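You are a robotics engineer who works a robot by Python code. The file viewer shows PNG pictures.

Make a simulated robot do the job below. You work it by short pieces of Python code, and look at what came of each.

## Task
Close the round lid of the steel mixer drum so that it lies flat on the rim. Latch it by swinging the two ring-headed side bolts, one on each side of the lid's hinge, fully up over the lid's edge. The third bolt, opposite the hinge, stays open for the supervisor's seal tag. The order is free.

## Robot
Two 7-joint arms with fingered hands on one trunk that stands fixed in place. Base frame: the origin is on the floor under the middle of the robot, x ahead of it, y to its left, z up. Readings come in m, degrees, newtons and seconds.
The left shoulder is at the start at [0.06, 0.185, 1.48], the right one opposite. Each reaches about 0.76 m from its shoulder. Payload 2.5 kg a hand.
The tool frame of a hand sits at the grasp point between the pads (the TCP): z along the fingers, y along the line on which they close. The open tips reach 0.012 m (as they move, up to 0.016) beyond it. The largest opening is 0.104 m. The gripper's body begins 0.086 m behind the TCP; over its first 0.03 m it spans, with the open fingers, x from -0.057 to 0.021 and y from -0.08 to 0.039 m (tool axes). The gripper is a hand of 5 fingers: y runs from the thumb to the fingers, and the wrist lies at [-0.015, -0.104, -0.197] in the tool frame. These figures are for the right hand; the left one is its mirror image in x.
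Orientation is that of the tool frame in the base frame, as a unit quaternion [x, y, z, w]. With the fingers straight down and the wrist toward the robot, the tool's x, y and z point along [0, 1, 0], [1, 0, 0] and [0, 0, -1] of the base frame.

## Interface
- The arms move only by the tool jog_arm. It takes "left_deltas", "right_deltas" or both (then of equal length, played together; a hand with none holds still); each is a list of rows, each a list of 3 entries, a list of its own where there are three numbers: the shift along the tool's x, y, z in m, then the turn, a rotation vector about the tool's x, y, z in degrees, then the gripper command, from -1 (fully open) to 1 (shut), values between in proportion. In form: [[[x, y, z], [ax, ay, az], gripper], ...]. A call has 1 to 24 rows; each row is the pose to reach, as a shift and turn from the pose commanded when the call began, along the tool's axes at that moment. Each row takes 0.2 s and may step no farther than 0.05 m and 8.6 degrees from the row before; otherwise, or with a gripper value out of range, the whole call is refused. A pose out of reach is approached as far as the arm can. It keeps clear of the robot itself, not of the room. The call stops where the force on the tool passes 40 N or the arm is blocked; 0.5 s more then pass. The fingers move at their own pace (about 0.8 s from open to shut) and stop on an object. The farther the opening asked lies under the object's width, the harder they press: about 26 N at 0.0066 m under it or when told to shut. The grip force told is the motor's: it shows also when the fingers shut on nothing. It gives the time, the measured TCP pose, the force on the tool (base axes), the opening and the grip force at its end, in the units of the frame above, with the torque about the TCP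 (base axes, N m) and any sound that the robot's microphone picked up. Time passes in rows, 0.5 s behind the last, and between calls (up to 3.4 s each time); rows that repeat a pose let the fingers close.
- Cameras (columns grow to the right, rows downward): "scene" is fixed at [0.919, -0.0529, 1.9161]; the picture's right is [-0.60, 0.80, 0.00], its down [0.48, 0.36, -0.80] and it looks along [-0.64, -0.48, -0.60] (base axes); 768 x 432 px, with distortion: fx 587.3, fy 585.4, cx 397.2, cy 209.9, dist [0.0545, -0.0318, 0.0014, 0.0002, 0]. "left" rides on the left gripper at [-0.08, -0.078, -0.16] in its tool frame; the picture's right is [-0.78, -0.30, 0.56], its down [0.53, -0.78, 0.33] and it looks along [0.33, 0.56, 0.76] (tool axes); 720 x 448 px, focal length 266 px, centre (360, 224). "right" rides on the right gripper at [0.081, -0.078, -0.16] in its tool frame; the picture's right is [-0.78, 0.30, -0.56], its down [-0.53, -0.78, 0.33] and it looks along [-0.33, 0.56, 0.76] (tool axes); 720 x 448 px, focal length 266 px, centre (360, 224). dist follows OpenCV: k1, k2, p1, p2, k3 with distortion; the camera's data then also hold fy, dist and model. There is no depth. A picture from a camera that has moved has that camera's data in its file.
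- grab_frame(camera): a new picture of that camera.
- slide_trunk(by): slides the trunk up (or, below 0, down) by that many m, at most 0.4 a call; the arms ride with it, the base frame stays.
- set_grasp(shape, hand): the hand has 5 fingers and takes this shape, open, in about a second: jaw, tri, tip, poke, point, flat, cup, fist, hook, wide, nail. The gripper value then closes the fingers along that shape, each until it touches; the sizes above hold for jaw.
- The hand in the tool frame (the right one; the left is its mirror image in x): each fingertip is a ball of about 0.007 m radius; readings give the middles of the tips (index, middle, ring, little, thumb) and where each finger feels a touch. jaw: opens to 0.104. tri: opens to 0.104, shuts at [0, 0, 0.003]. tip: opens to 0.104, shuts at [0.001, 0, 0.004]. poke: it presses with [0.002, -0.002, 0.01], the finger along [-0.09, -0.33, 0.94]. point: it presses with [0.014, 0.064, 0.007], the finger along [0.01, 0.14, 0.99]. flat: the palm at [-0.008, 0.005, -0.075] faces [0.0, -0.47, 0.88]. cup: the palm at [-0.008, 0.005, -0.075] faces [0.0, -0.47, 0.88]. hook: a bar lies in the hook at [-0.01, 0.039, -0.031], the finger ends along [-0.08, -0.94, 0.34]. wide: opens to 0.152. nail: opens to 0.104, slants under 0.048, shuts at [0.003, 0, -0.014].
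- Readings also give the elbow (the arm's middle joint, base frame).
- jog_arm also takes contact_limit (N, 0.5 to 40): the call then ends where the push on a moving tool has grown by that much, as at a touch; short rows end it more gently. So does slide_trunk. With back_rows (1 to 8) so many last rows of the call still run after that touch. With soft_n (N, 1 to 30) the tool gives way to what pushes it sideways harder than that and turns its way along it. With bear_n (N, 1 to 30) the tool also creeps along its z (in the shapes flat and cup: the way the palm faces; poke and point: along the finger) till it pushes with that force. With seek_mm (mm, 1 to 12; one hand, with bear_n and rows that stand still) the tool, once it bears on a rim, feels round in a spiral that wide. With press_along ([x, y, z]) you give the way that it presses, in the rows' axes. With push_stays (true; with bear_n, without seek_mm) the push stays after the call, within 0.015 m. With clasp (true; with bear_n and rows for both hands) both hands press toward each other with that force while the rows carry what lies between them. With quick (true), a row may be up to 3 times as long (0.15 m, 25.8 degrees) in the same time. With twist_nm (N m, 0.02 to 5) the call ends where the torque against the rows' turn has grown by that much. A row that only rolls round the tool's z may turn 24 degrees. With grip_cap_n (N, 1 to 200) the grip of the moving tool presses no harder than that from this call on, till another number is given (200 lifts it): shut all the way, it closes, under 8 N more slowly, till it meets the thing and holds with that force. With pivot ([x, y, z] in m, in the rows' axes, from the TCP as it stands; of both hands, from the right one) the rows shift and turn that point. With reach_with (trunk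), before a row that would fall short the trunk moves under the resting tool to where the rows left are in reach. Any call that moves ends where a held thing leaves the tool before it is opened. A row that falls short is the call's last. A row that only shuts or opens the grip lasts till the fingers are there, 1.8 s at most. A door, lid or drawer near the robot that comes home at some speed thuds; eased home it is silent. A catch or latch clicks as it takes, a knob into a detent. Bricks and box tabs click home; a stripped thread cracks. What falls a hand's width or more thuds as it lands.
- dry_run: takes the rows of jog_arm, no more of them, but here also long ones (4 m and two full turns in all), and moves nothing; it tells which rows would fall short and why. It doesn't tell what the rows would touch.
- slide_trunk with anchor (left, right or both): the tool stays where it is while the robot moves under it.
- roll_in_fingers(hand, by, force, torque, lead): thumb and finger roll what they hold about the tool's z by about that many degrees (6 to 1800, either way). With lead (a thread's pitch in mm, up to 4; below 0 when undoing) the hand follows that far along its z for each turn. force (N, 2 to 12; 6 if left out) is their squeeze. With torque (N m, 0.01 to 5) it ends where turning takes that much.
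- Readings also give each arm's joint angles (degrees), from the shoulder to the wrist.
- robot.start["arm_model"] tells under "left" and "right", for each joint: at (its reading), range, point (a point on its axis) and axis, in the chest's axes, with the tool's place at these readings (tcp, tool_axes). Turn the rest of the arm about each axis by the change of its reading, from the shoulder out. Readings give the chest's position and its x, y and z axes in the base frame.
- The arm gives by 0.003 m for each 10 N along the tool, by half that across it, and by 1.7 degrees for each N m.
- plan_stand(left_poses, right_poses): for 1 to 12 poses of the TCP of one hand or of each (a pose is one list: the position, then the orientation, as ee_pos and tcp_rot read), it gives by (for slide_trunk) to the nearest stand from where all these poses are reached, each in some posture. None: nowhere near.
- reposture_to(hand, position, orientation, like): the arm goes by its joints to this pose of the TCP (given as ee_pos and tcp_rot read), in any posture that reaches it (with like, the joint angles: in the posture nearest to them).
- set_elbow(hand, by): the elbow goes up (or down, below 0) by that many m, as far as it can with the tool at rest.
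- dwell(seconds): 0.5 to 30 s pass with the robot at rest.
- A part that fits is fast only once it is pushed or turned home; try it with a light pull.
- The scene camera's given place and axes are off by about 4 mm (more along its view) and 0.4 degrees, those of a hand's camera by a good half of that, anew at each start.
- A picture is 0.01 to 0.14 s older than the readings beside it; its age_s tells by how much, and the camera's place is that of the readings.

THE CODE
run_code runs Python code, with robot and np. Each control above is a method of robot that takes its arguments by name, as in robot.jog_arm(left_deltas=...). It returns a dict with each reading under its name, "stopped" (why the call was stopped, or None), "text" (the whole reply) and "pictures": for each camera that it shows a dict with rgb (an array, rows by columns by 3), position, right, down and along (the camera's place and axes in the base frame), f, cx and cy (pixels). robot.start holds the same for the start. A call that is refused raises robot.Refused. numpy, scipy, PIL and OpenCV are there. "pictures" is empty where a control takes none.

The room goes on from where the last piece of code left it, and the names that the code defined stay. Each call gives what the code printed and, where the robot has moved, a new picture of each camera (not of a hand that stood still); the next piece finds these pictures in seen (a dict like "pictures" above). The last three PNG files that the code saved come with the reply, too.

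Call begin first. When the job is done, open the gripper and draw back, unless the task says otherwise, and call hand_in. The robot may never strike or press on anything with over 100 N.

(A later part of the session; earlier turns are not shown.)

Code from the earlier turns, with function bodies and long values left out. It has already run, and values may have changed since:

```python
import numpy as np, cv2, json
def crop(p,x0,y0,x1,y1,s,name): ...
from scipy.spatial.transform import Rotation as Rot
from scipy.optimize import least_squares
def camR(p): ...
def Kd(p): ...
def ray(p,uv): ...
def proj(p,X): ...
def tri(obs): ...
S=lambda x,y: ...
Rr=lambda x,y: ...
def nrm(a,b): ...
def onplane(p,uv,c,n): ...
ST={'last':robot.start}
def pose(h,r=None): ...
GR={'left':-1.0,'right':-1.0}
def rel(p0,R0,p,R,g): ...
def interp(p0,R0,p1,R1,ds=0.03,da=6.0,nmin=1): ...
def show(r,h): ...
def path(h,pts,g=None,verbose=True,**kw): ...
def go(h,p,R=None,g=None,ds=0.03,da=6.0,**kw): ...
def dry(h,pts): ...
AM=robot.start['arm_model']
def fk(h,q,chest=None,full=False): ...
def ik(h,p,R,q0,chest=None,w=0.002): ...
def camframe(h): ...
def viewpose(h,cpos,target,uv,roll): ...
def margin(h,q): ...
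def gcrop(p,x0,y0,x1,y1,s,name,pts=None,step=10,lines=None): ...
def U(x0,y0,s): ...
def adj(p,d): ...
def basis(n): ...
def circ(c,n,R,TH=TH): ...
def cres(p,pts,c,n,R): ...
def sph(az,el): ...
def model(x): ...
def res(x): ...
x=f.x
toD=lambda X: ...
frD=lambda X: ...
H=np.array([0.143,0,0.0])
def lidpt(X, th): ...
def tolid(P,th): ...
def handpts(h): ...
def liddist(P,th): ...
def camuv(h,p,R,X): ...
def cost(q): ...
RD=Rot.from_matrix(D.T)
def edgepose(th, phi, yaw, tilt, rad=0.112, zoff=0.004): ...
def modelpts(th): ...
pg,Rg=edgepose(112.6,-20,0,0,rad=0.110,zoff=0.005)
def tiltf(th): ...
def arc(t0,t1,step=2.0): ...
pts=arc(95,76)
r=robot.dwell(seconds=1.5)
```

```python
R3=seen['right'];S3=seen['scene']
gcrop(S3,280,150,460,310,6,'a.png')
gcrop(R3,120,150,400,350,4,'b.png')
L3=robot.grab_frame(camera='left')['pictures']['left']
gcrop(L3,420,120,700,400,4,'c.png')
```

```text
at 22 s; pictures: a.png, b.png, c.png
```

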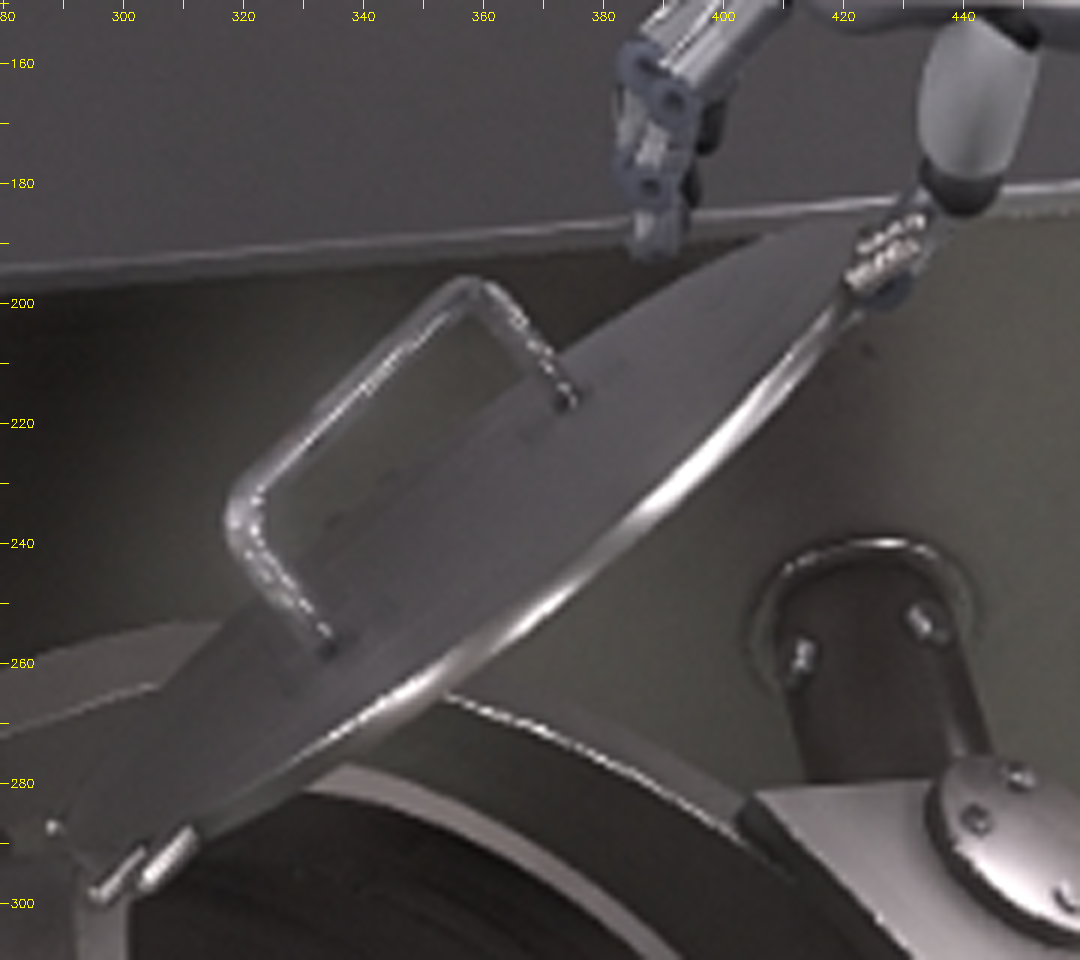

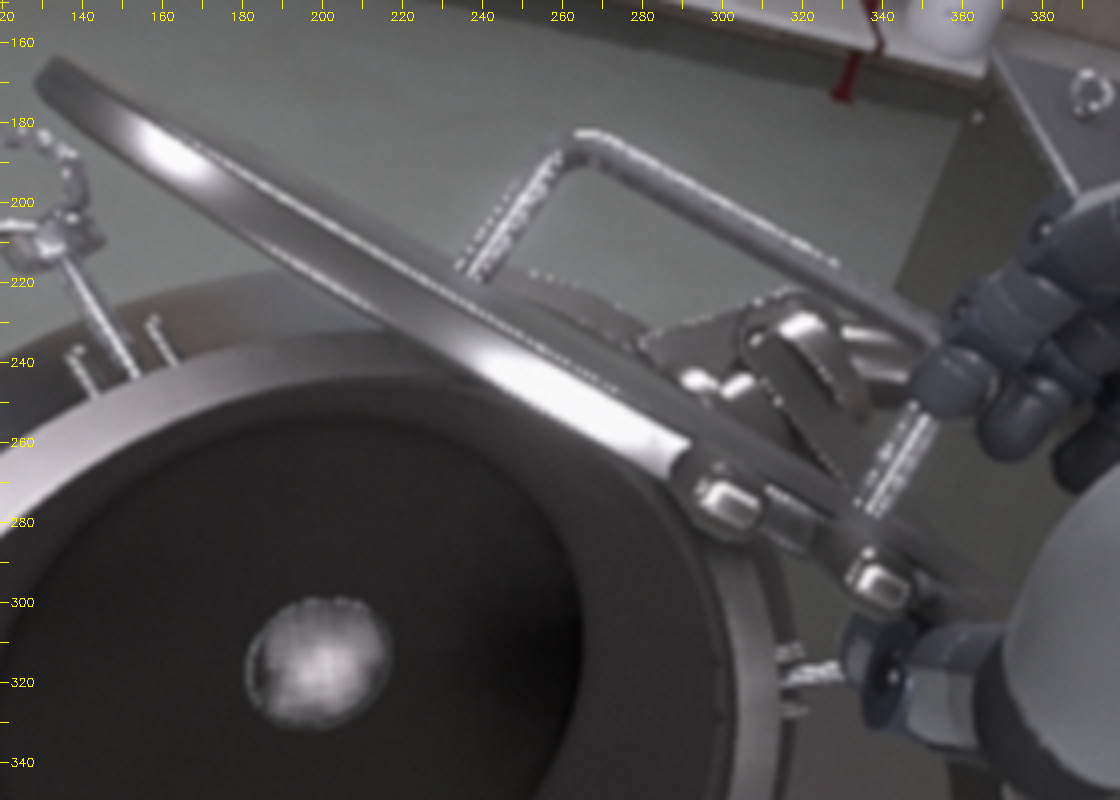

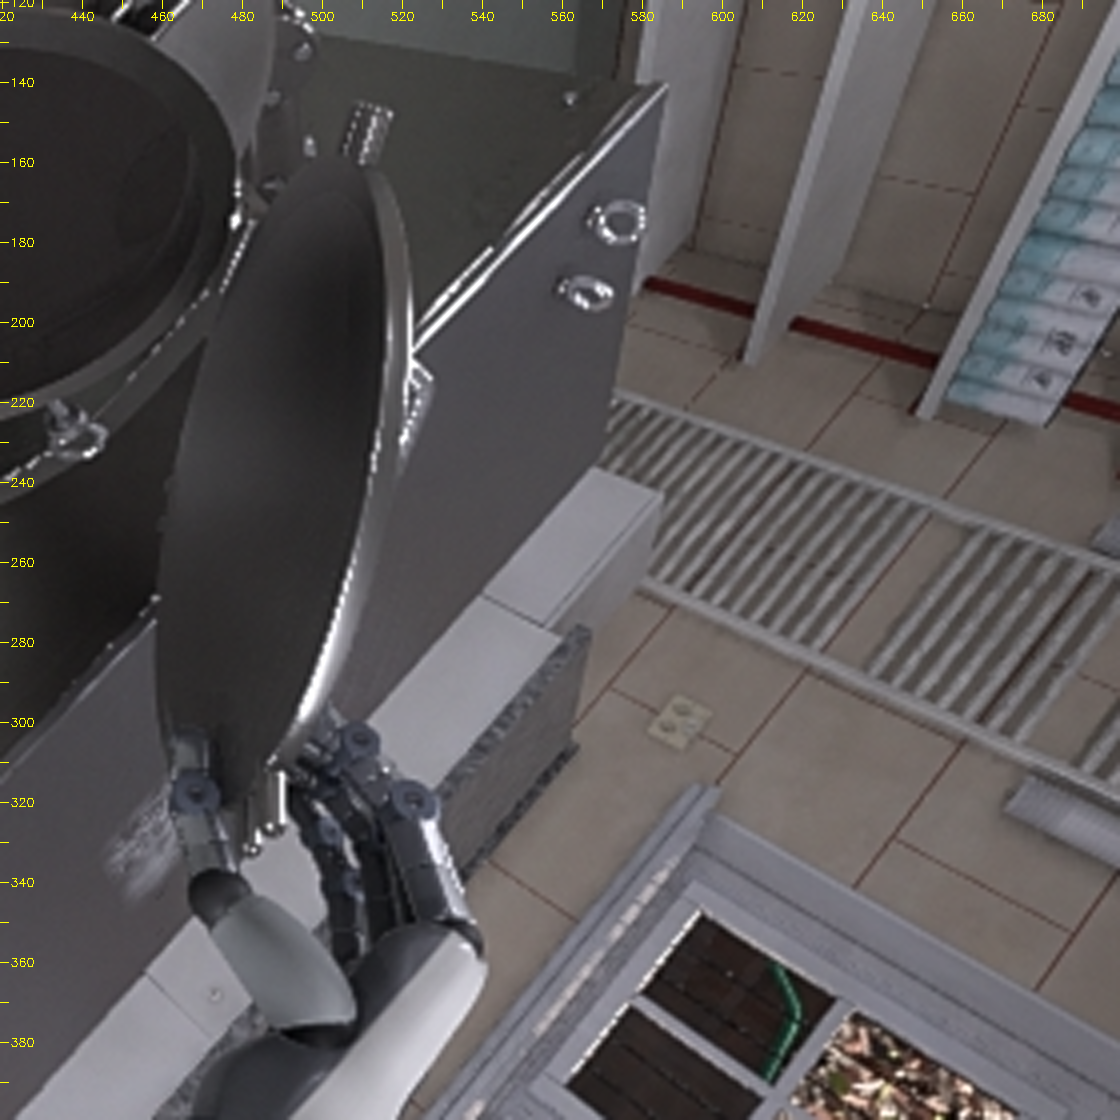

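```python
DS,DR,DL=x[14:20].copy(),x[20:26].copy(),x[26:32].copy()
cs=lambda p:adj(p,DS); cr=lambda p:adj(p,DR); cL=lambda p:adj(p,DL)
a=U(280,150,6);b=U(120,150,4);c=U(420,120,4)
lug,e=tri([(cs(S3),a(917,232)),(cr(R3),b(805,545)),(cL(L3),c(260,840))]);d=toD(lug)-H
th3=np.arctan2(d[2],-d[0])-np.arctan2(0.0046,0.296);print(lug,e,np.degrees(th3),tolid(lug,th3))
for nm,ob in {'near top':[(cs(S3),a(236,512)),(cr(R3),b(583,143))],'near foot':[(cs(S3),a(328,648)),(cr(R3),b(468,280))],'far foot':[(cs(S3),a(568,402)),(cr(R3),b(862,520))],'far top':[(cs(S3),a(472,283)),(cr(R3),b(950,355))],
  'p1':[(cr(R3),b(730,508)),(cL(L3),c(272,828))],'p2':[(cr(R3),b(880,585)),(cL(L3),c(250,850))]}.items():
    X,e=tri(ob);print(nm,tolid(X,th3),np.round(e,4))
p,R=pose('right');print('thumb touch',tolid(p+R.apply([0.001,-0.0276,-0.0189]),th3))
```

```text
[ 0.2804 -0.46    1.3875] [0.0006914155560444748, 0.0006308268294105131, 0.0009874329256425783] 72.61025752445927 [-0.1536 -0.0021  0.0046]
near top [0.0263 0.0464 0.0535] [0.0008 0.0008]
near foot [0.0286 0.0502 0.0087] [0.0011 0.0011]
far foot [-0.0269 -0.0583  0.0074] [0.0014 0.0014]
far top [-0.0269 -0.0562  0.0531] [0.0001 0.0001]
p1 [-0.1533  0.0084  0.0048] [0.0011 0.0011]
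p2 [-0.154  -0.0133  0.0051] [0.0009 0.0009]
thumb touch [-0.131  -0.0354  0.0013]
at 22 s; pictures: none, as the robot has not moved
```

```python
HB=np.array([0.0,-0.003,0.053]);bdir=np.array([0.457,0.889,0]);bdir/=np.linalg.norm(bdir)
udir=np.cross([0,0,-1],bdir)
def handlepose(th,beta,gam,deep=0.018,along=0.012,back=0.0,dy=0.0):
    Rl=Rot.from_matrix(np.array([bdir,udir,[0,0,-1]]).T)*Rot.from_euler('x',-beta,degrees=True)*Rot.from_euler('y',gam,degrees=True)
    X=HB+bdir*along+Rl.apply([0,dy,deep-back])
    return lidpt(X,np.radians(th)),RD*Rot.from_rotvec([0,np.radians(th),0])*Rl
print(tolid(handlepose(0,30,0)[0],0),(RD.inv()*handlepose(0,30,10)[1]).as_matrix())
qR=np.array(ST['last']['right_joint angles'])
for dz in [0,-0.1]:
  ch=np.array(ST['last']['chest position'])+[0,0,dz]
  for gam in [0,15]:
   for bs in [(40,10),(30,30)]:
    q=np.array([76.8,112.0,-60.7,60.0,74.6,-61.2,48.3]);print('dz',dz,'gam',gam,bs)
    for th in [97,80,60,40,20,0]:
        p,R=handlepose(th,np.interp(th,[0,97],bs[::-1]),gam);q,e,a=ik('right',p,R,q,ch)
        print('  ',th,p,q.round(),round(e,3),round(a,1),margin('right',q).round(),fk('right',q,ch,True)[2][3])
```

```text
[0.0135 0.0036 0.0374] [[ 0.373   0.7702  0.5173]
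 [ 0.9156 -0.3959 -0.0707]
 [ 0.1504  0.5    -0.8529]]
dz 0 gam 0 (40, 10)
   97 [ 0.3989 -0.6287  1.3303] [101.  55. -77.   9.  58. -88.  25.] 0.012 3.8 7.0 [ 0.2279 -0.3936  1.5157]
   80 [ 0.3837 -0.5924  1.3195] [100.  50. -77.   2.  56. -87.  30.] 0.023 7.5 0.0 [ 0.2454 -0.3778  1.5178]
   60 [ 0.3731 -0.5535  1.2933] [ 95.  46. -77.   2.  54. -87.  43.] 0.062 19.9 0.0 [ 0.2606 -0.3645  1.5033]
   40 [ 0.3714 -0.5233  1.2556] [ 87.  38. -78.   2.  47. -84.  64.] 0.092 29.5 0.0 [ 0.2853 -0.3341  1.4714]
   20 [ 0.3793 -0.5056  1.2109] [ 71.  22. -86.   2.  32. -83. 109.] 0.105 32.6 0.0 [ 0.3034 -0.2681  1.3957]
   0 [ 0.3957 -0.5028  1.1649] [ 50.  14. -99.   2.  15. -82. 158.] 0.084 25.5 0.0 [ 0.263  -0.2285  1.3057]
dz 0 gam 0 (30, 30)
   97 [ 0.3982 -0.6261  1.3318] [101.  56. -75.   9.  60. -92.  24.] 0.027 8.7 7.0 [ 0.2231 -0.3973  1.5162]
   80 [ 0.3835 -0.591   1.32  ] [101.  51. -76.   2.  57. -89.  29.] 0.017 5.3 0.0 [ 0.2419 -0.381   1.5186]
   60 [ 0.3731 -0.554   1.2933] [ 95.  45. -77.   2.  53. -86.  44.] 0.064 20.4 0.0 [ 0.2624 -0.3626  1.5026]
   40 [ 0.3714 -0.5257  1.2561] [ 83.  32. -83.   2.  41. -85.  77.] 0.097 30.8 0.0 [ 0.2977 -0.3113  1.4546]
   20 [ 0.3785 -0.5095  1.2127] [ 60.  16. -97.   2.  22. -90. 135.] 0.092 28.9 0.0 [ 0.2883 -0.2395  1.3447]
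   0 [ 0.3937 -0.5075  1.1685] [  46.   13. -104.    2.   12.  -92.  166.] 0.051 16.0 0.0 [ 0.249  -0.2262  1.29  ]
dz 0 gam 15 (40, 10)
   97 [ 0.4034 -0.6276  1.3303] [101.  59. -71.   9.  64. -85.  29.] 0.003 1.0 7.0 [ 0.2107 -0.4064  1.5145]
   80 [ 0.3884 -0.5917  1.3199] [ 91.  89. -80.  71.  71. -81.  68.] 0.0 0.0 34.0 [ 0.0856 -0.4539  1.4833]
   60 [ 0.3776 -0.5532  1.2943] [ 88. 101. -88. 102.  56. -73.  99.] 0.0 0.0 42.0 [ 0.0302 -0.4536  1.4812]
   40 [ 0.3759 -0.5232  1.2572] [ 82. 101. -99. 118.  30. -73. 132.] 0.0 0.0 26.0 [ 0.028  -0.4533  1.4803]
   20 [ 0.3834 -0.5054  1.2132] [  72.   89. -109.  118.    6.  -85.  163.] 0.0 0.0 9.0 [ 0.0817 -0.4539  1.4652]
   0 [ 0.3994 -0.5023  1.1677] [ 25.  70. -70. 102. -14. -96. 172.] 0.0 0.0 0.0 [ 0.1118 -0.4326  1.3843]
dz 0 gam 15 (30, 30)
   97 [ 0.4028 -0.6251  1.3318] [101.  60. -70.   9.  65. -90.  30.] 0.018 5.7 7.0 [ 0.2069 -0.409   1.5143]
   80 [ 0.3881 -0.5904  1.3203] [ 90.  86. -78.  65.  75. -84.  64.] 0.0 0.0 31.0 [ 0.097  -0.4526  1.4838]
   60 [ 0.3777 -0.5536  1.2943] [ 86. 101. -87. 103.  54. -73. 101.] 0.0 0.0 41.0 [ 0.0299 -0.4535  1.4823]
   40 [ 0.3758 -0.5254  1.2577] [ 78.  98. -99. 119.  21. -80. 138.] 0.0 0.0 25.0 [ 0.0432 -0.4547  1.4795]
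   20 [ 0.3827 -0.5092  1.2149] [  65.   79. -108.  113.    0. -101.  166.] 0.0 0.0 6.0 [ 0.1218 -0.4456  1.4435]
   0 [ 0.3975 -0.5069  1.1712] [  35.   57.  -84.   84.  -18. -112.  172.] 0.0 0.0 0.0 [ 0.1567 -0.3997  1.3465]
dz -0.1 gam 0 (40, 10)
   97 [ 0.3989 -0.6287  1.3303] [117.  52. -82.   9.  51. -95.  23.] 0.022 7.0 7.0 [ 0.2212 -0.3849  1.4632]
   80 [ 0.3837 -0.5924  1.3195] [116.  47. -82.   2.  50. -95.  28.] 0.014 4.3 0.0 [ 0.2362 -0.3686  1.4702]
   60 [ 0.3731 -0.5535  1.2933] [112.  44. -81.   2.  47. -95.  39.] 0.055 17.3 0.0 [ 0.2509 -0.358   1.461 ]
   40 [ 0.3714 -0.5233  1.2556] [104.  39. -80.   2.  43. -94.  55.] 0.089 28.4 0.0 [ 0.2756 -0.3373  1.4374]
   20 [ 0.3793 -0.5056  1.2109] [ 90.  28. -83.   2.  34. -92.  85.] 0.11 35.2 0.0 [ 0.3081 -0.2923  1.3831]
   0 [ 0.3957 -0.5028  1.1649] [ 68.  16. -93.   2.  18. -91. 134.] 0.105 33.3 0.0 [ 0.3053 -0.2378  1.2781]
dz -0.1 gam 0 (30, 30)
   97 [ 0.3982 -0.6261  1.3318] [ 117.   53.  -79.    9.   52. -100.   23.] 0.038 11.8 7.0 [ 0.2166 -0.3888  1.4628]
   80 [ 0.3835 -0.591   1.32  ] [117.  48. -80.   2.  50. -97.  27.] 0.007 2.2 0.0 [ 0.2328 -0.3716  1.4707]
   60 [ 0.3731 -0.554   1.2933] [112.  44. -81.   2.  46. -95.  39.] 0.056 17.8 0.0 [ 0.2523 -0.3564  1.4608]
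   40 [ 0.3714 -0.5257  1.2561] [101.  35. -83.   2.  38. -93.  63.] 0.095 30.3 0.0 [ 0.2886 -0.321   1.4271]
   20 [ 0.3785 -0.5095  1.2127] [ 79.  19. -92.   2.  23. -96. 111.] 0.106 34.0 0.0 [ 0.3161 -0.2557  1.3285]
   0 [ 0.3937 -0.5075  1.1685] [  58.   14. -101.    2.   10. -100.  153.] 0.077 24.7 0.0 [ 0.2841 -0.2319  1.235 ]
dz -0.1 gam 15 (40, 10)
   97 [ 0.4034 -0.6276  1.3303] [-53. 127.   8.   9. 144. -87.  28.] 0.013 4.1 7.0 [ 0.2047 -0.3972  1.4631]
   80 [ 0.3884 -0.5917  1.3199] [-13. 132. -23.  62. 135. -60.  53.] 0.0 0.0 15.0 [ 0.1187 -0.3894  1.546 ]
   60 [ 0.3776 -0.5532  1.2943] [ -5. 147. -38.  98. 117. -31.  89.] 0.0 0.0 0.0 [ 0.0932 -0.3417  1.5971]
   40 [ 0.3759 -0.5232  1.2572] [  6. 133. -33. 120.  56. -50. 146.] 0.0 0.0 14.0 [ 0.0571 -0.3891  1.5565]
   20 [ 0.3834 -0.5054  1.2132] [ -6. 116. -26. 127.  27. -78. 169.] 0.0 0.0 3.0 [ 0.0887 -0.4307  1.4881]
   0 [ 0.3994 -0.5023  1.1677] [  4.  80. -34. 119.  -9. -99. 157.] 0.0 0.0 15.0 [ 0.0801 -0.4487  1.3239]
dz -0.1 gam 15 (30, 30)
   97 [ 0.4028 -0.6251  1.3318] [-53. 126.  10.   9. 144. -91.  30.] 0.028 8.8 7.0 [ 0.2006 -0.4005  1.4617]
   80 [ 0.3881 -0.5904  1.3203] [-16. 127. -14.  54. 132. -69.  52.] 0.0 0.0 20.0 [ 0.1237 -0.402   1.5272]
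   60 [ 0.3777 -0.5536  1.2943] [ -4. 147. -37.  99. 112. -31.  94.] 0.0 0.0 0.0 [ 0.092  -0.3416  1.5973]
   40 [ 0.3758 -0.5254  1.2577] [  2. 131. -30. 123.  47. -60. 153.] 0.0 0.0 16.0 [ 0.0702 -0.3934  1.5511]
   20 [ 0.3827 -0.5092  1.2149] [   5.   89.  -28.  125.    4. -104.  148.] 0.0 0.0 11.0 [ 0.0785 -0.4544  1.369 ]
   0 [ 0.3975 -0.5069  1.1712] [  15.   65.  -45.  106.  -32. -113.  147.] 0.0 0.0 2.0 [ 0.1059 -0.4224  1.2585]
at 22 s; pictures: none, as the robot has not moved
```

```python
r=robot.set_grasp(shape='point',hand='left');ST['last']=r
print(r['left_fingertips'],r['left_finger_gap'])
tipL=np.array(r['left_fingertips'][0])
def Rfrom(z,y):
    z=np.array(z,float);z/=np.linalg.norm(z);y=np.array(y,float);y-=z*(y@z);y/=np.linalg.norm(y)
    return Rot.from_matrix(np.array([np.cross(y,z),y,z]).T)
qL=np.array(r['left_joint angles'])
sup=lidpt([-0.095,0.055,-0.008],th3);print(sup)
for z,y in [((-0.2,-1,0),(1,0,0)),((-0.2,-1,0),(1,0,-0.4)),((-0.1,-1,0.1),(1,0,-0.5)),((0,-1,0.1),(1,0,-0.8))]:
    R=Rfrom(z,y);p=sup-R.apply(tipL)
    q,e,a=ik('left',p,R,qL);print(z,y,p,q.round(),round(e,4),margin('left',q).round(),fk('left',q,full=True)[2][[3,5]].ravel(),np.degrees((R*pose('left')[1].inv()).magnitude()))
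    print('  tips in lid frame',tolid(p+R.apply(r['left_fingertips']),th3).round(3).tolist())
```

```text
[[-0.0128, 0.0631, 0.001], [0.0099, -0.0076, -0.0519], [0.0258, -0.0114, -0.0576], [0.0369, -0.0106, -0.0602], [-0.0181, 0.033, -0.0276]] 0.0003
[ 0.3585 -0.4595  1.3602]
(-0.2, -1, 0) (1, 0, 0) [ 0.2969 -0.4461  1.3474] [  39.  -23.  -72.   71. -164.   15.  -76.] 0.0377 0.0 [ 0.2152  0.0626  1.2948  0.278  -0.187   1.3358] 64.47527210572414
  tips in lid frame [[-0.095, 0.055, -0.008], [-0.151, 0.029, -0.075], [-0.147, 0.025, -0.091], [-0.141, 0.023, -0.101], [-0.131, 0.052, -0.029]]
(-0.2, -1, 0) (1, 0, -0.4) [ 0.2967 -0.4461  1.3722] [  68.  -23.  -88.   77. -164.   33.  -17.] 0.0315 0.0 [ 0.2826  0.0617  1.3881  0.2625 -0.1976  1.4062] 43.52356276149412
  tips in lid frame [[-0.095, 0.055, -0.008], [-0.171, 0.035, -0.055], [-0.171, 0.027, -0.07], [-0.168, 0.023, -0.081], [-0.135, 0.059, -0.02]]
(-0.1, -1, 0.1) (1, 0, -0.5) [ 0.2968 -0.4507  1.3763] [  68.  -23.  -88.   78. -164.   35.  -10.] 0.0384 0.0 [ 0.2836  0.0617  1.3906  0.2602 -0.1971  1.4108] 44.16872634764817
  tips in lid frame [[-0.095, 0.055, -0.008], [-0.17, 0.028, -0.052], [-0.171, 0.018, -0.066], [-0.168, 0.012, -0.075], [-0.135, 0.056, -0.021]]
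(0, -1, 0.1) (1, 0, -0.8) [ 0.3012 -0.4556  1.3893] [  73.  -23.  -90.   81. -164.   40.    8.] 0.0485 0.0 [ 0.2899  0.0617  1.4087  0.2489 -0.1954  1.4215] 38.247373141849074
  tips in lid frame [[-0.095, 0.055, -0.008], [-0.177, 0.029, -0.037], [-0.181, 0.017, -0.049], [-0.179, 0.009, -0.058], [-0.136, 0.058, -0.016]]
at 23 s; pictures: scene, left
```

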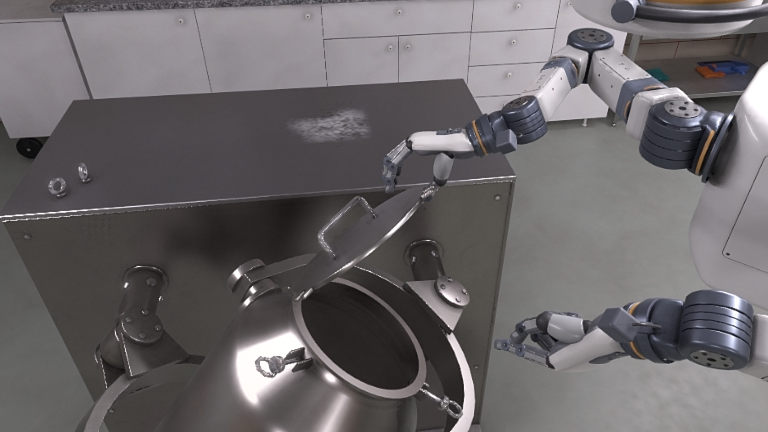

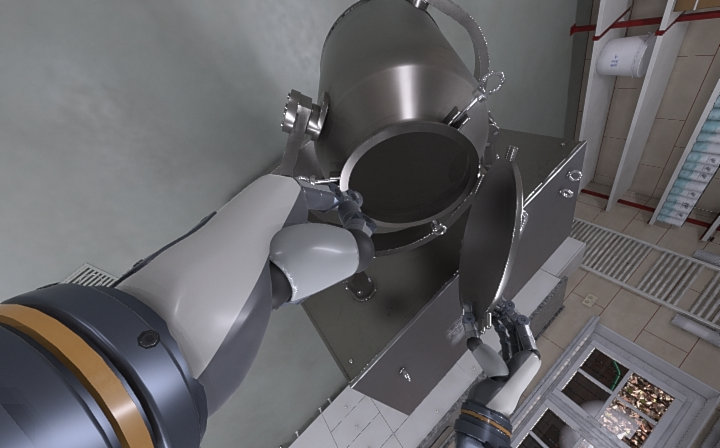

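```python
FTL=np.array(ST['last']['left_fingertips'])
rgL=np.array(AM['left']['range'])
def leftprop(th,X=(-0.09,0.065,-0.008),ch=None,q0=None,m=4):
    th=np.radians(th);sup=lidpt(X,th)
    def cost(q):
        p,R=fk('left',q,ch);T=tolid(p+R.apply(FTL),th)
        kn=tolid(p+R.apply([-0.012,0.052,-0.07]),th)
        return np.r_[(p+R.apply(tipL)-sup)*500,max(0,T[4,2]+0.022)*200,max(0,kn[2]+0.035)*200,(q-q0)*0.004]
    s=least_squares(cost,q0,bounds=(rgL[:,0]+m,rgL[:,1]-m),x_scale=20,max_nfev=200)
    p,R,J=fk('left',s.x,ch,True)
    return s.x,p,R,np.linalg.norm(s.fun[:3])/500,s.cost,J
q0=np.array([80,-15,-78,60,-80,45,-80.])
for th in [72.6,66,60,54]:
  for dz in [0,-0.08]:
    q,p,R,e,c_,J=leftprop(th,ch=np.array(ST['last']['chest position'])+[0,0,dz],q0=q0)
    print(th,dz,q.round(),p,round(e,4),round(c_,2),'z',R.apply([0,0,1]).round(2),'y',R.apply([0,1,0]).round(2),'thumb',tolid(p+R.apply(FTL[4]),np.radians(th)).round(3),np.degrees((R*pose('left')[1].inv()).magnitude()).round())
for t1,tl in [(66,27),(62,30),(58,32)]:
    pts=[edgepose(t,-20,0,np.interp(t,[t1,76],[tl,21.3]),rad=0.108,zoff=0.005) for t in np.linspace(76,t1,6)[1:]]
    print(t1,tl);dry('right',pts)
```

```text
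72.6 0 [ 69. -19. -90.  67. -71.   4. -81.] [ 0.3235 -0.4017  1.394 ] 0.0213 56.53 z [-0.37 -0.84  0.39] y [ 0.53 -0.54 -0.65] thumb [-0.136  0.093 -0.04 ] 35.0
72.6 -0.08 [ 83. -19. -90.  69. -66.   4. -82.] [ 0.3205 -0.4023  1.3845] 0.0186 43.29 z [-0.46 -0.82  0.33] y [ 0.62 -0.57 -0.54] thumb [-0.133  0.092 -0.04 ] 38.0
66 0 [ 66. -19. -90.  66. -61.   4. -84.] [ 0.3298 -0.4008  1.3789] 0.006 4.52 z [-0.28 -0.85  0.46] y [ 0.42 -0.53 -0.73] thumb [-0.127  0.089 -0.026] 36.0
66 -0.08 [ 79. -19. -90.  68. -72.   4. -80.] [ 0.3209 -0.4023  1.3636] 0.0024 0.72 z [-0.46 -0.83  0.32] y [ 0.62 -0.56 -0.55] thumb [-0.125  0.086 -0.025] 38.0
60 0 [ 54. -19. -77.  62. -65.  16. -73.] [ 0.3507 -0.391   1.3684] 0.0 0.01 z [-0.08 -0.82  0.56] y [ 0.08 -0.57 -0.82] thumb [-0.12   0.09  -0.022] 48.0
60 -0.08 [ 62. -19. -73.  66. -69.  21. -77.] [ 0.341  -0.3877  1.3607] 0.0 0.01 z [-0.29 -0.79  0.54] y [ 0.25 -0.61 -0.75] thumb [-0.12   0.091 -0.022] 40.0
54 0 [ 48. -19. -70.  58. -59.  25. -71.] [ 0.3694 -0.3778  1.3486] 0.0 0.02 z [ 0.07 -0.81  0.59] y [-0.19 -0.59 -0.79] thumb [-0.118  0.092 -0.022] 60.0
54 -0.08 [ 55. -19. -66.  62. -63.  29. -74.] [ 0.3595 -0.3744  1.3447] 0.0 0.01 z [-0.14 -0.77  0.63] y [-0.03 -0.63 -0.78] thumb [-0.117  0.093 -0.022] 51.0
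66 27
right hand would fall short: row 3, 4, 5 (row 3: joint 4 at its end (1 is at the shoulder); short by 0.005 m and 1.0 degrees; the last pose is in reach with the trunk moved by 0.05 m; with reach_with the robot looks for a place from which the rows are in reach)
right fingertips at the last pose, as now bent (base frame): [[0.291, -0.508, 1.335], [0.277, -0.515, 1.33], [0.262, -0.522, 1.328], [0.244, -0.527, 1.335], [0.272, -0.469, 1.311]]
62 30
right hand would fall short: row 2, 3, 4, 5 (row 2: joint 4 at its end (1 is at the shoulder); short by 0.003 m and 0.0 degrees; the last pose is in reach with the trunk moved by 0.05 m; with reach_with the robot looks for a place from which the rows are in reach)
right fingertips at the last pose, as now bent (base frame): [[0.29, -0.497, 1.322], [0.276, -0.505, 1.317], [0.261, -0.512, 1.314], [0.243, -0.517, 1.322], [0.271, -0.459, 1.297]]
58 32
right hand would fall short: row 2, 3, 4, 5 (row 2: joint 4 at its end (1 is at the shoulder); short by 0.009 m and 1.0 degrees; the last pose is in reach with the trunk moved by 0.05 m; with reach_with the robot looks for a place from which the rows are in reach)
right fingertips at the last pose, as now bent (base frame): [[0.29, -0.488, 1.308], [0.276, -0.496, 1.303], [0.261, -0.502, 1.301], [0.243, -0.507, 1.308], [0.272, -0.45, 1.282]]
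at 23 s; pictures: scene
```

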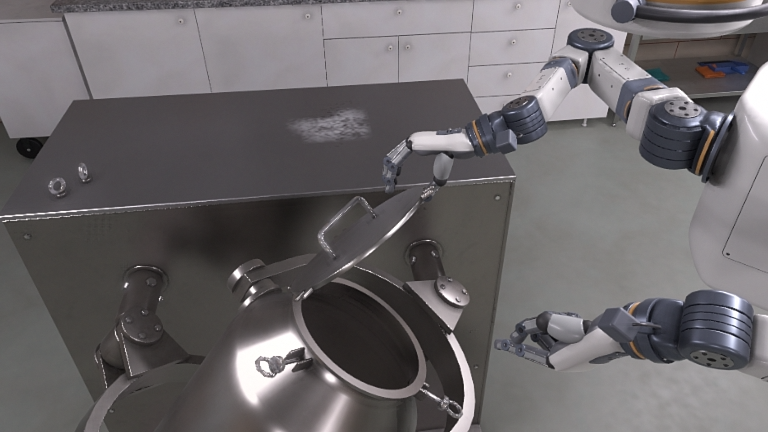

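```python
qR=np.array(ST['last']['right_joint angles'])
pR,RR=pose('right')
print('thumb tip in lid frame',tolid(pR+RR.apply(ST['last']['right_fingertips'][4]),th3),'wrist',fk('right',qR,full=True)[2][5])
Rl0=Rot.from_matrix(np.array([[0,1,0],[0,0,1],[1,0,0.]]).T)
TC=np.array([0.001,-0.0276,-0.0189]);XC=tolid(pR+RR.apply(TC),th3);print(XC)
def thumbpose(th,tilt,yaw,ty=0.0,inw=0.0):
    R=RD*Rot.from_rotvec([0,np.radians(th+tilt),0])*Rot.from_euler('z',yaw,degrees=True)*Rl0
    return lidpt(XC+[inw,0,0],np.radians(th))-R.apply(TC+[0,-ty,0]),R
print(thumbpose(72.6,24.7,0)[0],pR,np.degrees((thumbpose(72.6,24.7,0)[1]*RR.inv()).magnitude()))
for dz in [0.05,0,-0.08]:
  ch=np.array(ST['last']['chest position'])+[0,0,dz]
  for tilt,yaw,ty in [(25,0,0),(33,0,0),(25,15,0),(30,15,0),(30,-15,0),(30,0,0.02),(30,15,0.02)]:
    p,R=thumbpose(61,tilt,yaw,ty);q,e,a=ik('right',p,R,qR,ch)
    print(dz,tilt,yaw,ty,q.round(),round(e,4),round(a,1),margin('right',q).round(),fk('right',q,ch,True)[2][5])
```

```text
thumb tip in lid frame [-0.11   -0.0368 -0.0059] wrist [ 0.1468 -0.3821  1.4773]
[-0.131  -0.0355  0.0009]
[ 0.2807 -0.5144  1.3556] [ 0.2805 -0.5146  1.3556] 0.4366019218887151
0.05 25 0 0 [  90.  123. -130.  143.  -23.  -79.  130.] 0.0 0.0 1.0 [ 0.1417 -0.3254  1.4042]
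0.05 33 0 0 [  92.  128. -124.  143.   -9.  -68.  120.] 0.0 0.0 1.0 [ 0.1428 -0.342   1.4256]
0.05 25 15 0 [ 108.  147. -138.  138.  -36.  -46.  126.] 0.0 0.0 0.0 [ 0.1087 -0.3504  1.3824]
0.05 30 15 0 [ 107.  147. -133.  138.  -24.  -43.  120.] 0.0 0.0 0.0 [ 0.109  -0.3597  1.3955]
0.05 30 -15 0 [  76.  110. -110.  143.    1.  -94.  122.] 0.0 0.0 1.0 [ 0.1821 -0.3148  1.4306]
0.05 30 0 0.02 [  92.  128. -122.  141.  -10.  -68.  120.] 0.0 0.0 3.0 [ 0.1474 -0.3519  1.4279]
0.05 30 15 0.02 [ 109.  147. -129.  136.  -16.  -40.  114.] 0.0 0.0 0.0 [ 0.1143 -0.3762  1.4056]
0 25 0 0 [  99.  132. -121.  144.  -11.  -69.  113.] 0.0212 1.6 0.0 [ 0.1458 -0.3459  1.3938]
0 33 0 0 [  84.  131. -104.  144.    8.  -63.  114.] 0.0134 1.7 0.0 [ 0.1462 -0.3588  1.4255]
0 25 15 0 [ 103.  147. -125.  144.  -21.  -46.  120.] 0.0025 0.5 0.0 [ 0.1081 -0.3537  1.3803]
0 30 15 0 [ 102.  147. -119.  144.   -8.  -44.  113.] 0.0011 0.2 0.0 [ 0.1087 -0.3612  1.3949]
0 30 -15 0 [ 80. 113. -97. 144.  15. -94. 110.] 0.0138 1.9 0.0 [ 0.1973 -0.3245  1.4318]
0 30 0 0.02 [  88.  131. -105.  144.    5.  -66.  112.] 0.0053 0.6 0.0 [ 0.1489 -0.3582  1.4277]
0 30 15 0.02 [ 105.  146. -116.  142.    0.  -43.  106.] 0.0 0.0 1.0 [ 0.1143 -0.3762  1.4055]
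-0.08 25 0 0 [ 60. 137. -69. 144.  27. -60. 118.] 0.0275 5.4 0.0 [ 0.1532 -0.3616  1.4251]
-0.08 33 0 0 [ 71. 136. -70. 144.  39. -62. 103.] 0.0133 3.1 0.0 [ 0.1491 -0.3614  1.4376]
-0.08 25 15 0 [ 86. 146. -94. 144.   7. -39. 117.] 0.0177 4.0 0.0 [ 0.1046 -0.3807  1.3841]
-0.08 30 15 0 [ 81. 146. -88. 144.  18. -39. 114.] 0.0119 2.8 0.0 [ 0.1073 -0.3807  1.3992]
-0.08 30 -15 0 [ 80. 116. -70. 144.  37. -98.  95.] 0.0122 2.9 0.0 [ 0.1968 -0.3265  1.4421]
-0.08 30 0 0.02 [ 80. 133. -75. 144.  33. -67. 101.] 0.007 1.5 0.0 [ 0.1505 -0.3615  1.4337]
-0.08 30 15 0.02 [ 92. 144. -88. 144.  25. -47. 103.] 0.0015 0.4 0.0 [ 0.1141 -0.3788  1.4061]
at 23 s; pictures: none, as the robot has not moved
```

```python
XP=(-0.098,0.052,-0.008)
for th in [64,62,60]:
    q,p,R,e,c_,J=leftprop(th,X=XP,q0=q0,m=3)
    print(th,q.round(),p,round(e,4),round(c_,2),'z',R.apply([0,0,1]).round(2),'y',R.apply([0,1,0]).round(2),'tips',tolid(p+R.apply(FTL),np.radians(th)).round(3).tolist())
    dry('left',[(p+[0.01,0.07,0],R),(p,R)])
for th,tilt,yaw,ty in [(62,32,8,0.02),(61,33,8,0.025),(60,33,8,0.03),(60,33,12,0.025)]:
    print(th,tilt,yaw,ty)
    dry('right',[thumbpose(72.6+(th-72.6)*s,24.7+(tilt-24.7)*s,yaw*s,ty*s) for s in np.linspace(0,1,7)[1:]])
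```

```text
64 [ 57. -20. -79.  64. -71.  16. -76.] [ 0.3255 -0.4004  1.3777] 0.0 0.01 z [-0.24 -0.83  0.5 ] y [ 0.25 -0.55 -0.79] tips [[-0.098, 0.052, -0.008], [-0.18, 0.075, -0.04], [-0.191, 0.065, -0.049], [-0.195, 0.057, -0.055], [-0.128, 0.077, -0.022]]
every row is in reach
left fingertips at the last pose, as now bent (base frame): [[0.354, -0.439, 1.333], [0.328, -0.354, 1.354], [0.314, -0.348, 1.349], [0.304, -0.345, 1.342], [0.358, -0.4, 1.344]]
62 [ 54. -20. -75.  62. -67.  21. -75.] [ 0.3346 -0.395   1.3743] 0.0 0.01 z [-0.17 -0.82  0.55] y [ 0.1  -0.56 -0.82] tips [[-0.098, 0.052, -0.008], [-0.18, 0.082, -0.034], [-0.193, 0.072, -0.041], [-0.198, 0.063, -0.046], [-0.127, 0.079, -0.022]]
every row is in reach
left fingertips at the last pose, as now bent (base frame): [[0.354, -0.434, 1.326], [0.333, -0.349, 1.35], [0.319, -0.342, 1.348], [0.308, -0.339, 1.343], [0.361, -0.395, 1.335]]
60 [ 52. -20. -72.  61. -65.  25. -74.] [ 0.3416 -0.3901  1.3688] 0.0 0.01 z [-0.11 -0.82  0.57] y [-0.01 -0.57 -0.82] tips [[-0.098, 0.052, -0.008], [-0.179, 0.086, -0.03], [-0.193, 0.077, -0.035], [-0.2, 0.069, -0.039], [-0.125, 0.08, -0.022]]
every row is in reach
left fingertips at the last pose, as now bent (base frame): [[0.354, -0.43, 1.319], [0.338, -0.344, 1.345], [0.324, -0.337, 1.344], [0.312, -0.334, 1.341], [0.363, -0.391, 1.327]]
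62 32 8 0.02
every row is in reach
right fingertips at the last pose, as now bent (base frame): [[0.3, -0.518, 1.339], [0.287, -0.527, 1.332], [0.273, -0.534, 1.328], [0.255, -0.541, 1.333], [0.28, -0.48, 1.315]]
61 33 8 0.025
every row is in reach
right fingertips at the last pose, as now bent (base frame): [[0.301, -0.52, 1.338], [0.288, -0.528, 1.331], [0.274, -0.536, 1.326], [0.256, -0.542, 1.331], [0.282, -0.482, 1.313]]
60 33 8 0.03
every row is in reach
right fingertips at the last pose, as now bent (base frame): [[0.302, -0.521, 1.337], [0.289, -0.53, 1.33], [0.275, -0.537, 1.326], [0.257, -0.544, 1.331], [0.283, -0.483, 1.312]]
60 33 12 0.025
every row is in reach
right fingertips at the last pose, as now bent (base frame): [[0.302, -0.516, 1.336], [0.289, -0.525, 1.328], [0.276, -0.533, 1.323], [0.258, -0.54, 1.327], [0.283, -0.478, 1.311]]
at 23 s; pictures: scene
```

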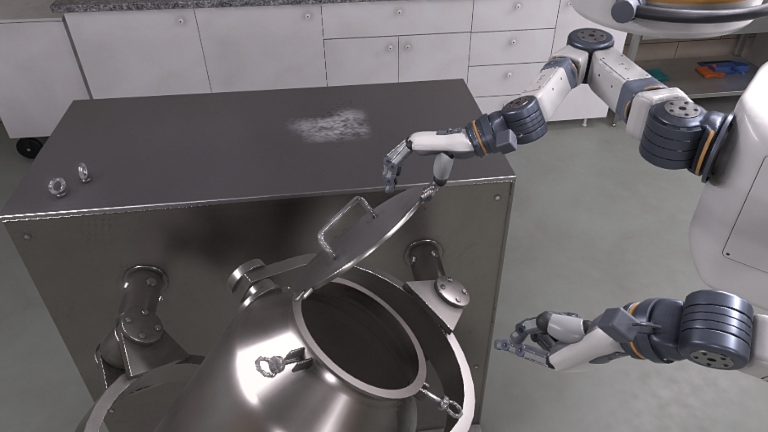

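```python
q,pProp,RProp,e,c_,J=leftprop(64,X=XP,q0=q0,m=3)
r=go('left',pProp+[0.015,0.07,-0.005],RProp,ds=0.02,da=4)
r=go('left',pProp,RProp,ds=0.01,contact_limit=4)
show(r,'right')
p,R=pose('left');print(tolid(p+R.apply(r['left_fingertips']),np.radians(64)))
```

```text
t 25.6 stop None | left [ 0.3426 -0.3342  1.372 ] [-0.169, -0.465, 0.867, -0.053] F [0.2, -0.2, 0.3] T [-0.02, -0.04, -0.01] gap 0.0003 gf 0.0
   q [53.7, -5.8, -75.8, 79.2, -77.2, 19.2, -71.5] elbow [0.2785, 0.139, 1.3236] chest [0.0002, -0.0004, 1.4784]
t 28.8 stop None | left [ 0.3248 -0.3974  1.3787] [-0.168, -0.468, 0.866, -0.051] F [-0.6, 0.4, 0.1] T [-0.03, -0.01, 0.0] gap 0.0003 gf 0.1
   q [60.6, -18.6, -83.7, 65.4, -62.4, 12.4, -79.5] elbow [0.2774, 0.0804, 1.3576] chest [0.0003, -0.0005, 1.4785]
t 28.8 stop None | right [ 0.2798 -0.5151  1.3563] [0.942, 0.201, 0.201, 0.176] F [-1.8, 3.5, -3.8] T [-0.11, -0.07, -0.04] gap 0.0332 gf 0.0
   q [86.2, 134.2, -89.1, 140.8, 28.1, -61.2, 98.7] elbow [-0.1121, -0.3915, 1.4923] chest [0.0003, -0.0005, 1.4785]
[[-0.1044  0.0524 -0.0056]
 [-0.1832  0.0789 -0.0453]
 [-0.1937  0.0691 -0.0549]
 [-0.1991  0.0609 -0.0624]
 [-0.1333  0.0794 -0.021 ]]
at 29 s; pictures: scene, left
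```

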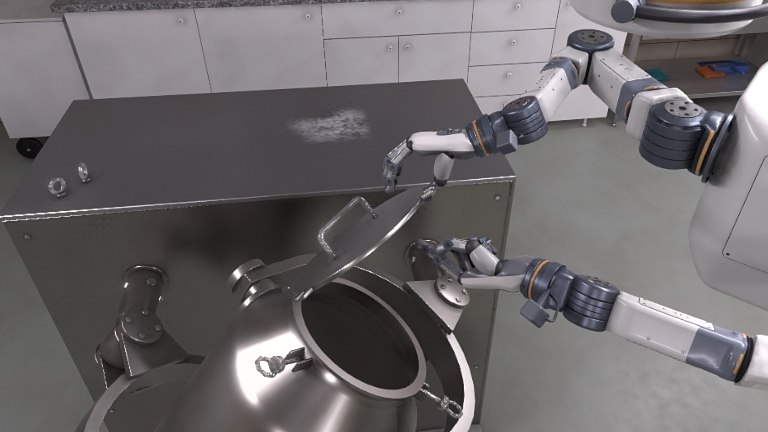

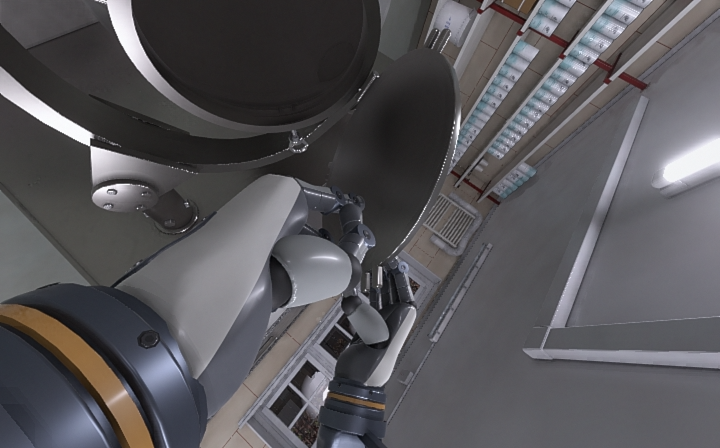

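```python
FTL=np.array(r['left_fingertips']);tipL=FTL[0];print(FTL)
pProp=lidpt((-0.096,0.052,-0.008),np.radians(63))-RProp.apply(tipL)
dry('left',[(pProp,RProp)])
r=go('left',pProp,RProp,ds=0.005,contact_limit=4)
p,R=pose('left');print(tolid(p+R.apply(r['left_fingertips']),np.radians(63)))
def rows_g(h,pts,gs,**kw):
    p0,R0=pose(h)
    r=robot.jog_arm(**{h+'_deltas':[rel(p0,R0,p,R,g) for (p,R),g in zip(pts,gs)]},**kw);ST['last']=r;GR[h]=gs[-1];show(r,h);return r
def touch(r):
    for k in r:
        if 'touch' in k or 'mean' in k or 'sound' in k or 'hear' in k: print('  ',k,r[k])
# first half: to about 67 deg
ss=np.linspace(0,0.5,9)[1:]
pts=[thumbpose(72.6+(61-72.6)*s,24.7+(32-24.7)*s,8*s,0.025*s,inw=0.004*s) for s in ss]
gs=[0.35-2*(2*0.025*s)/0.104 for s in ss]
r=rows_g('right',pts+[pts[-1]]*3,gs+[gs[-1]]*3);touch(r)
p,R=pose('right');print(r['right_fingertips'][4],tolid(p+R.apply(r['right_fingertips'][4]),np.radians(66.8)))
```

```text
[[-0.0121  0.0591  0.0035]
 [ 0.0095 -0.007  -0.057 ]
 [ 0.0252 -0.0105 -0.0632]
 [ 0.0369 -0.0106 -0.0673]
 [-0.0187  0.0301 -0.0268]]
every row is in reach
left fingertips at the last pose, as now bent (base frame): [[0.355, -0.437, 1.327], [0.331, -0.349, 1.342], [0.317, -0.341, 1.336], [0.307, -0.337, 1.33], [0.359, -0.396, 1.337]]
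t 30.3 stop None | left [ 0.3289 -0.3992  1.3681] [-0.165, -0.469, 0.866, -0.056] F [0.0, -0.1, 0.2] T [0.02, 0.01, -0.01] gap 0.0003 gf 0.1
   q [61.7, -19.4, -87.2, 62.4, -43.8, 10.7, -95.9] elbow [0.2773, 0.0763, 1.3656] chest [0.0002, 0.0013, 1.4808]
[[-0.0959  0.0522 -0.0091]
 [-0.1758  0.0777 -0.0473]
 [-0.1863  0.0678 -0.0566]
 [-0.1918  0.0594 -0.064 ]
 [-0.1253  0.0788 -0.0241]]
t 33.0 stop None | right [ 0.2856 -0.5054  1.3402] [0.93, 0.211, 0.237, 0.186] F [-4.7, 7.1, -4.9] T [-0.14, -0.06, 0.02] gap 0.0591 gf 0.0
   q [89.8, 135.9, -98.9, 142.0, 16.6, -56.7, 104.6] elbow [-0.121, -0.3896, 1.4782] chest [-0.0019, 0.0016, 1.4807]
   left_mean force [-0.51, -0.07, -0.09]
   right_mean force [-4.56, 5.94, -2.83]
   right_touch [None, None, None, None, [0.0011, -0.0387, -0.0195]]
[0.0004, -0.0388, 0.0035] [-0.1096 -0.0327 -0.0105]
at 33 s; pictures: scene, right, left
```

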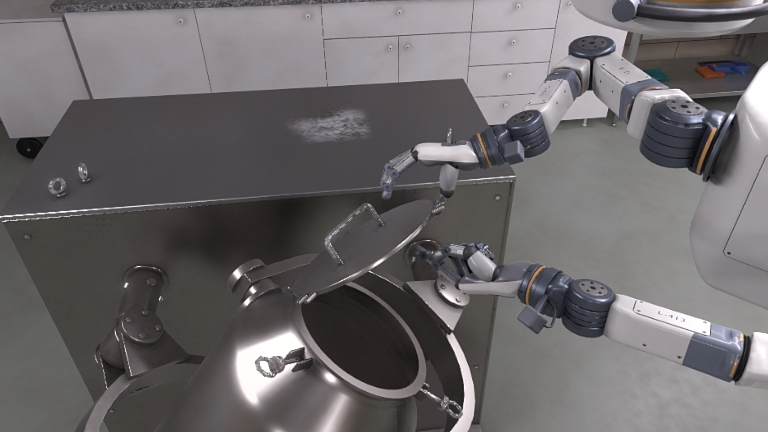

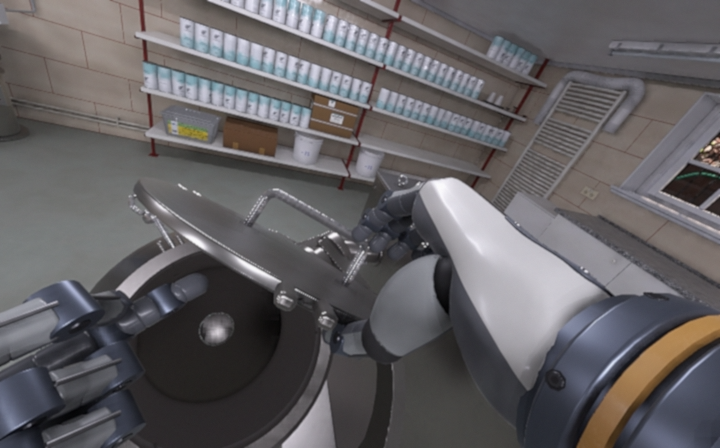

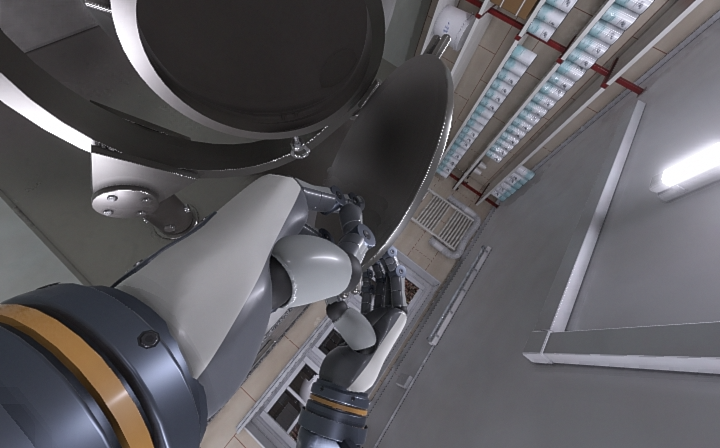

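```python
ss=np.linspace(0.5,1.0,11)[1:]
pts=[thumbpose(72.6+(61-72.6)*s,24.7+(32-24.7)*s,8*s,0.025*s,inw=0.0) for s in ss]
gs=[0.35-2*(2*0.025*s)/0.104 for s in ss]
r=rows_g('right',pts+[pts[-1]]*4,gs+[gs[-1]]*4);touch(r);show(r,'left');print(r['left_fingertips'])
```

```text
t 36.2 stop None | right [ 0.2851 -0.5009  1.3266] [0.919, 0.209, 0.272, 0.195] F [-4.7, 8.3, -2.6] T [-0.12, -0.04, -0.03] gap 0.0829 gf 0.0
   q [94.4, 138.3, -108.0, 142.4, 5.7, -53.3, 109.7] elbow [-0.1291, -0.3806, 1.4591] chest [-0.0018, 0.0018, 1.4807]
   left_mean force [-0.18, -0.06, -0.02]
   right_mean force [-3.92, 6.94, -1.86]
   right_touch [None, None, None, None, [0.0018, -0.0437, -0.021]]
t 36.2 stop None | left [ 0.3265 -0.399   1.3679] [-0.165, -0.469, 0.866, -0.056] F [0.0, -0.6, 0.5] T [-0.02, -0.02, -0.02] gap 0.0003 gf 0.0
   q [61.7, -19.3, -87.2, 62.5, -43.9, 10.7, -95.8] elbow [0.2773, 0.0763, 1.3656] chest [-0.0018, 0.0018, 1.4807]
[[-0.0121, 0.0591, 0.0035], [0.0095, -0.007, -0.057], [0.0252, -0.0105, -0.0632], [0.0369, -0.0106, -0.0673], [-0.0187, 0.0301, -0.0268]]
at 36 s; pictures: scene, right
```

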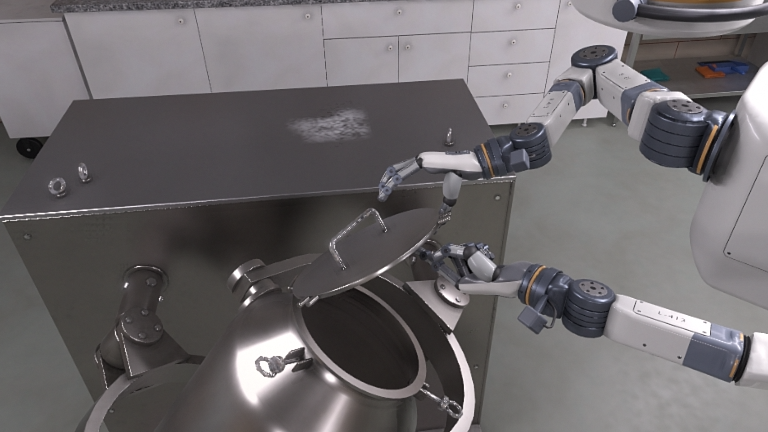

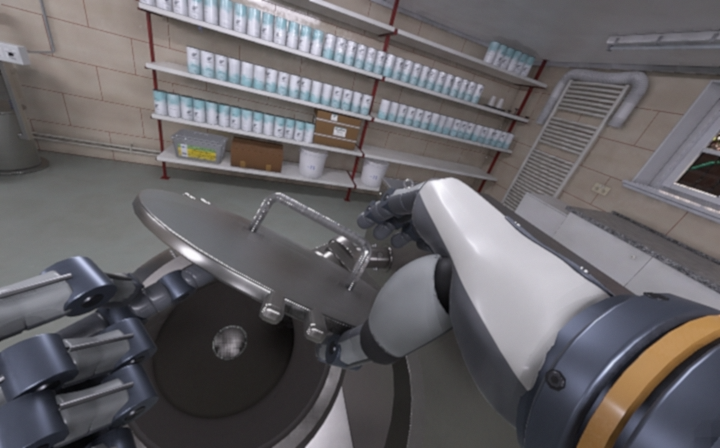

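```python
R4=seen['right'];S4=seen['scene']
def lidangle(p,uv,X=(-0.1536,-0.002,0.0046),g=60):
    s=least_squares(lambda t:proj(p,lidpt(X,np.radians(t[0])))[0]-uv,[g]);return s.x[0],s.fun
print(lidangle(cr(R4),(273,316),(-0.1536,0.0085,0.0046)),lidangle(cr(R4),(315,333),(-0.1536,-0.013,0.0046)))
def nlid(th): return RD.apply([np.sin(np.radians(th)),0,np.cos(np.radians(th))])
p,R=pose('left');print(tolid(p+R.apply(tipL),np.radians(63)))
pts=[(p+nlid(63)*d,R) for d in np.arange(0.002,0.0161,0.002)]
dry('left',pts)
r=path('left',pts,contact_limit=2.5);touch(r);show(r,'right');print(r['left_fingertips'])
```

```text
(np.float64(62.41500680221167), array([-3.5941, -2.0086])) (np.float64(62.50387741334489), array([-1.9546, -1.0537]))
[-0.0972  0.0502 -0.0094]
every row is in reach
left fingertips at the last pose, as now bent (base frame): [[0.355, -0.446, 1.34], [0.331, -0.358, 1.355], [0.317, -0.351, 1.349], [0.307, -0.347, 1.343], [0.359, -0.405, 1.35]]
t 38.2 stop stopped in row 5 (left hand): the force on the tool changed by as much as was asked; the commanded pose now lies on the row's line, as far along as the tool got | left [ 0.3282 -0.4029  1.3714] [-0.164, -0.471, 0.865, -0.056] F [0.5, 0.7, 0.0] T [-0.04, 0.01, -0.01] gap 0.0957 gf 0.0
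   q [64.9, -20.0, -90.0, 61.9, -31.7, 9.3, -103.5] elbow [0.2848, 0.0763, 1.3766] chest [-0.0018, 0.0016, 1.4809]
   right_touch [None, None, None, None, [0.0014, -0.0422, -0.0206]]
t 38.2 stop stopped in row 5 (left hand): the force on the tool changed by as much as was asked; the commanded pose now lies on the row's line, as far along as the tool got | right [ 0.2837 -0.5001  1.3273] [0.918, 0.211, 0.273, 0.195] F [-5.2, 6.4, -2.8] T [-0.05, -0.06, 0.05] gap 0.0834 gf 0.0
   q [94.6, 138.7, -108.6, 142.8, 4.9, -53.2, 109.9] elbow [-0.1302, -0.377, 1.4549] chest [-0.0018, 0.0016, 1.4809]
[[-0.0152, 0.0652, -0.0017], [0.0095, -0.007, -0.057], [0.0252, -0.0105, -0.0632], [0.0369, -0.0106, -0.0673], [-0.0187, 0.0301, -0.0268]]
at 38 s; pictures: scene, left
```

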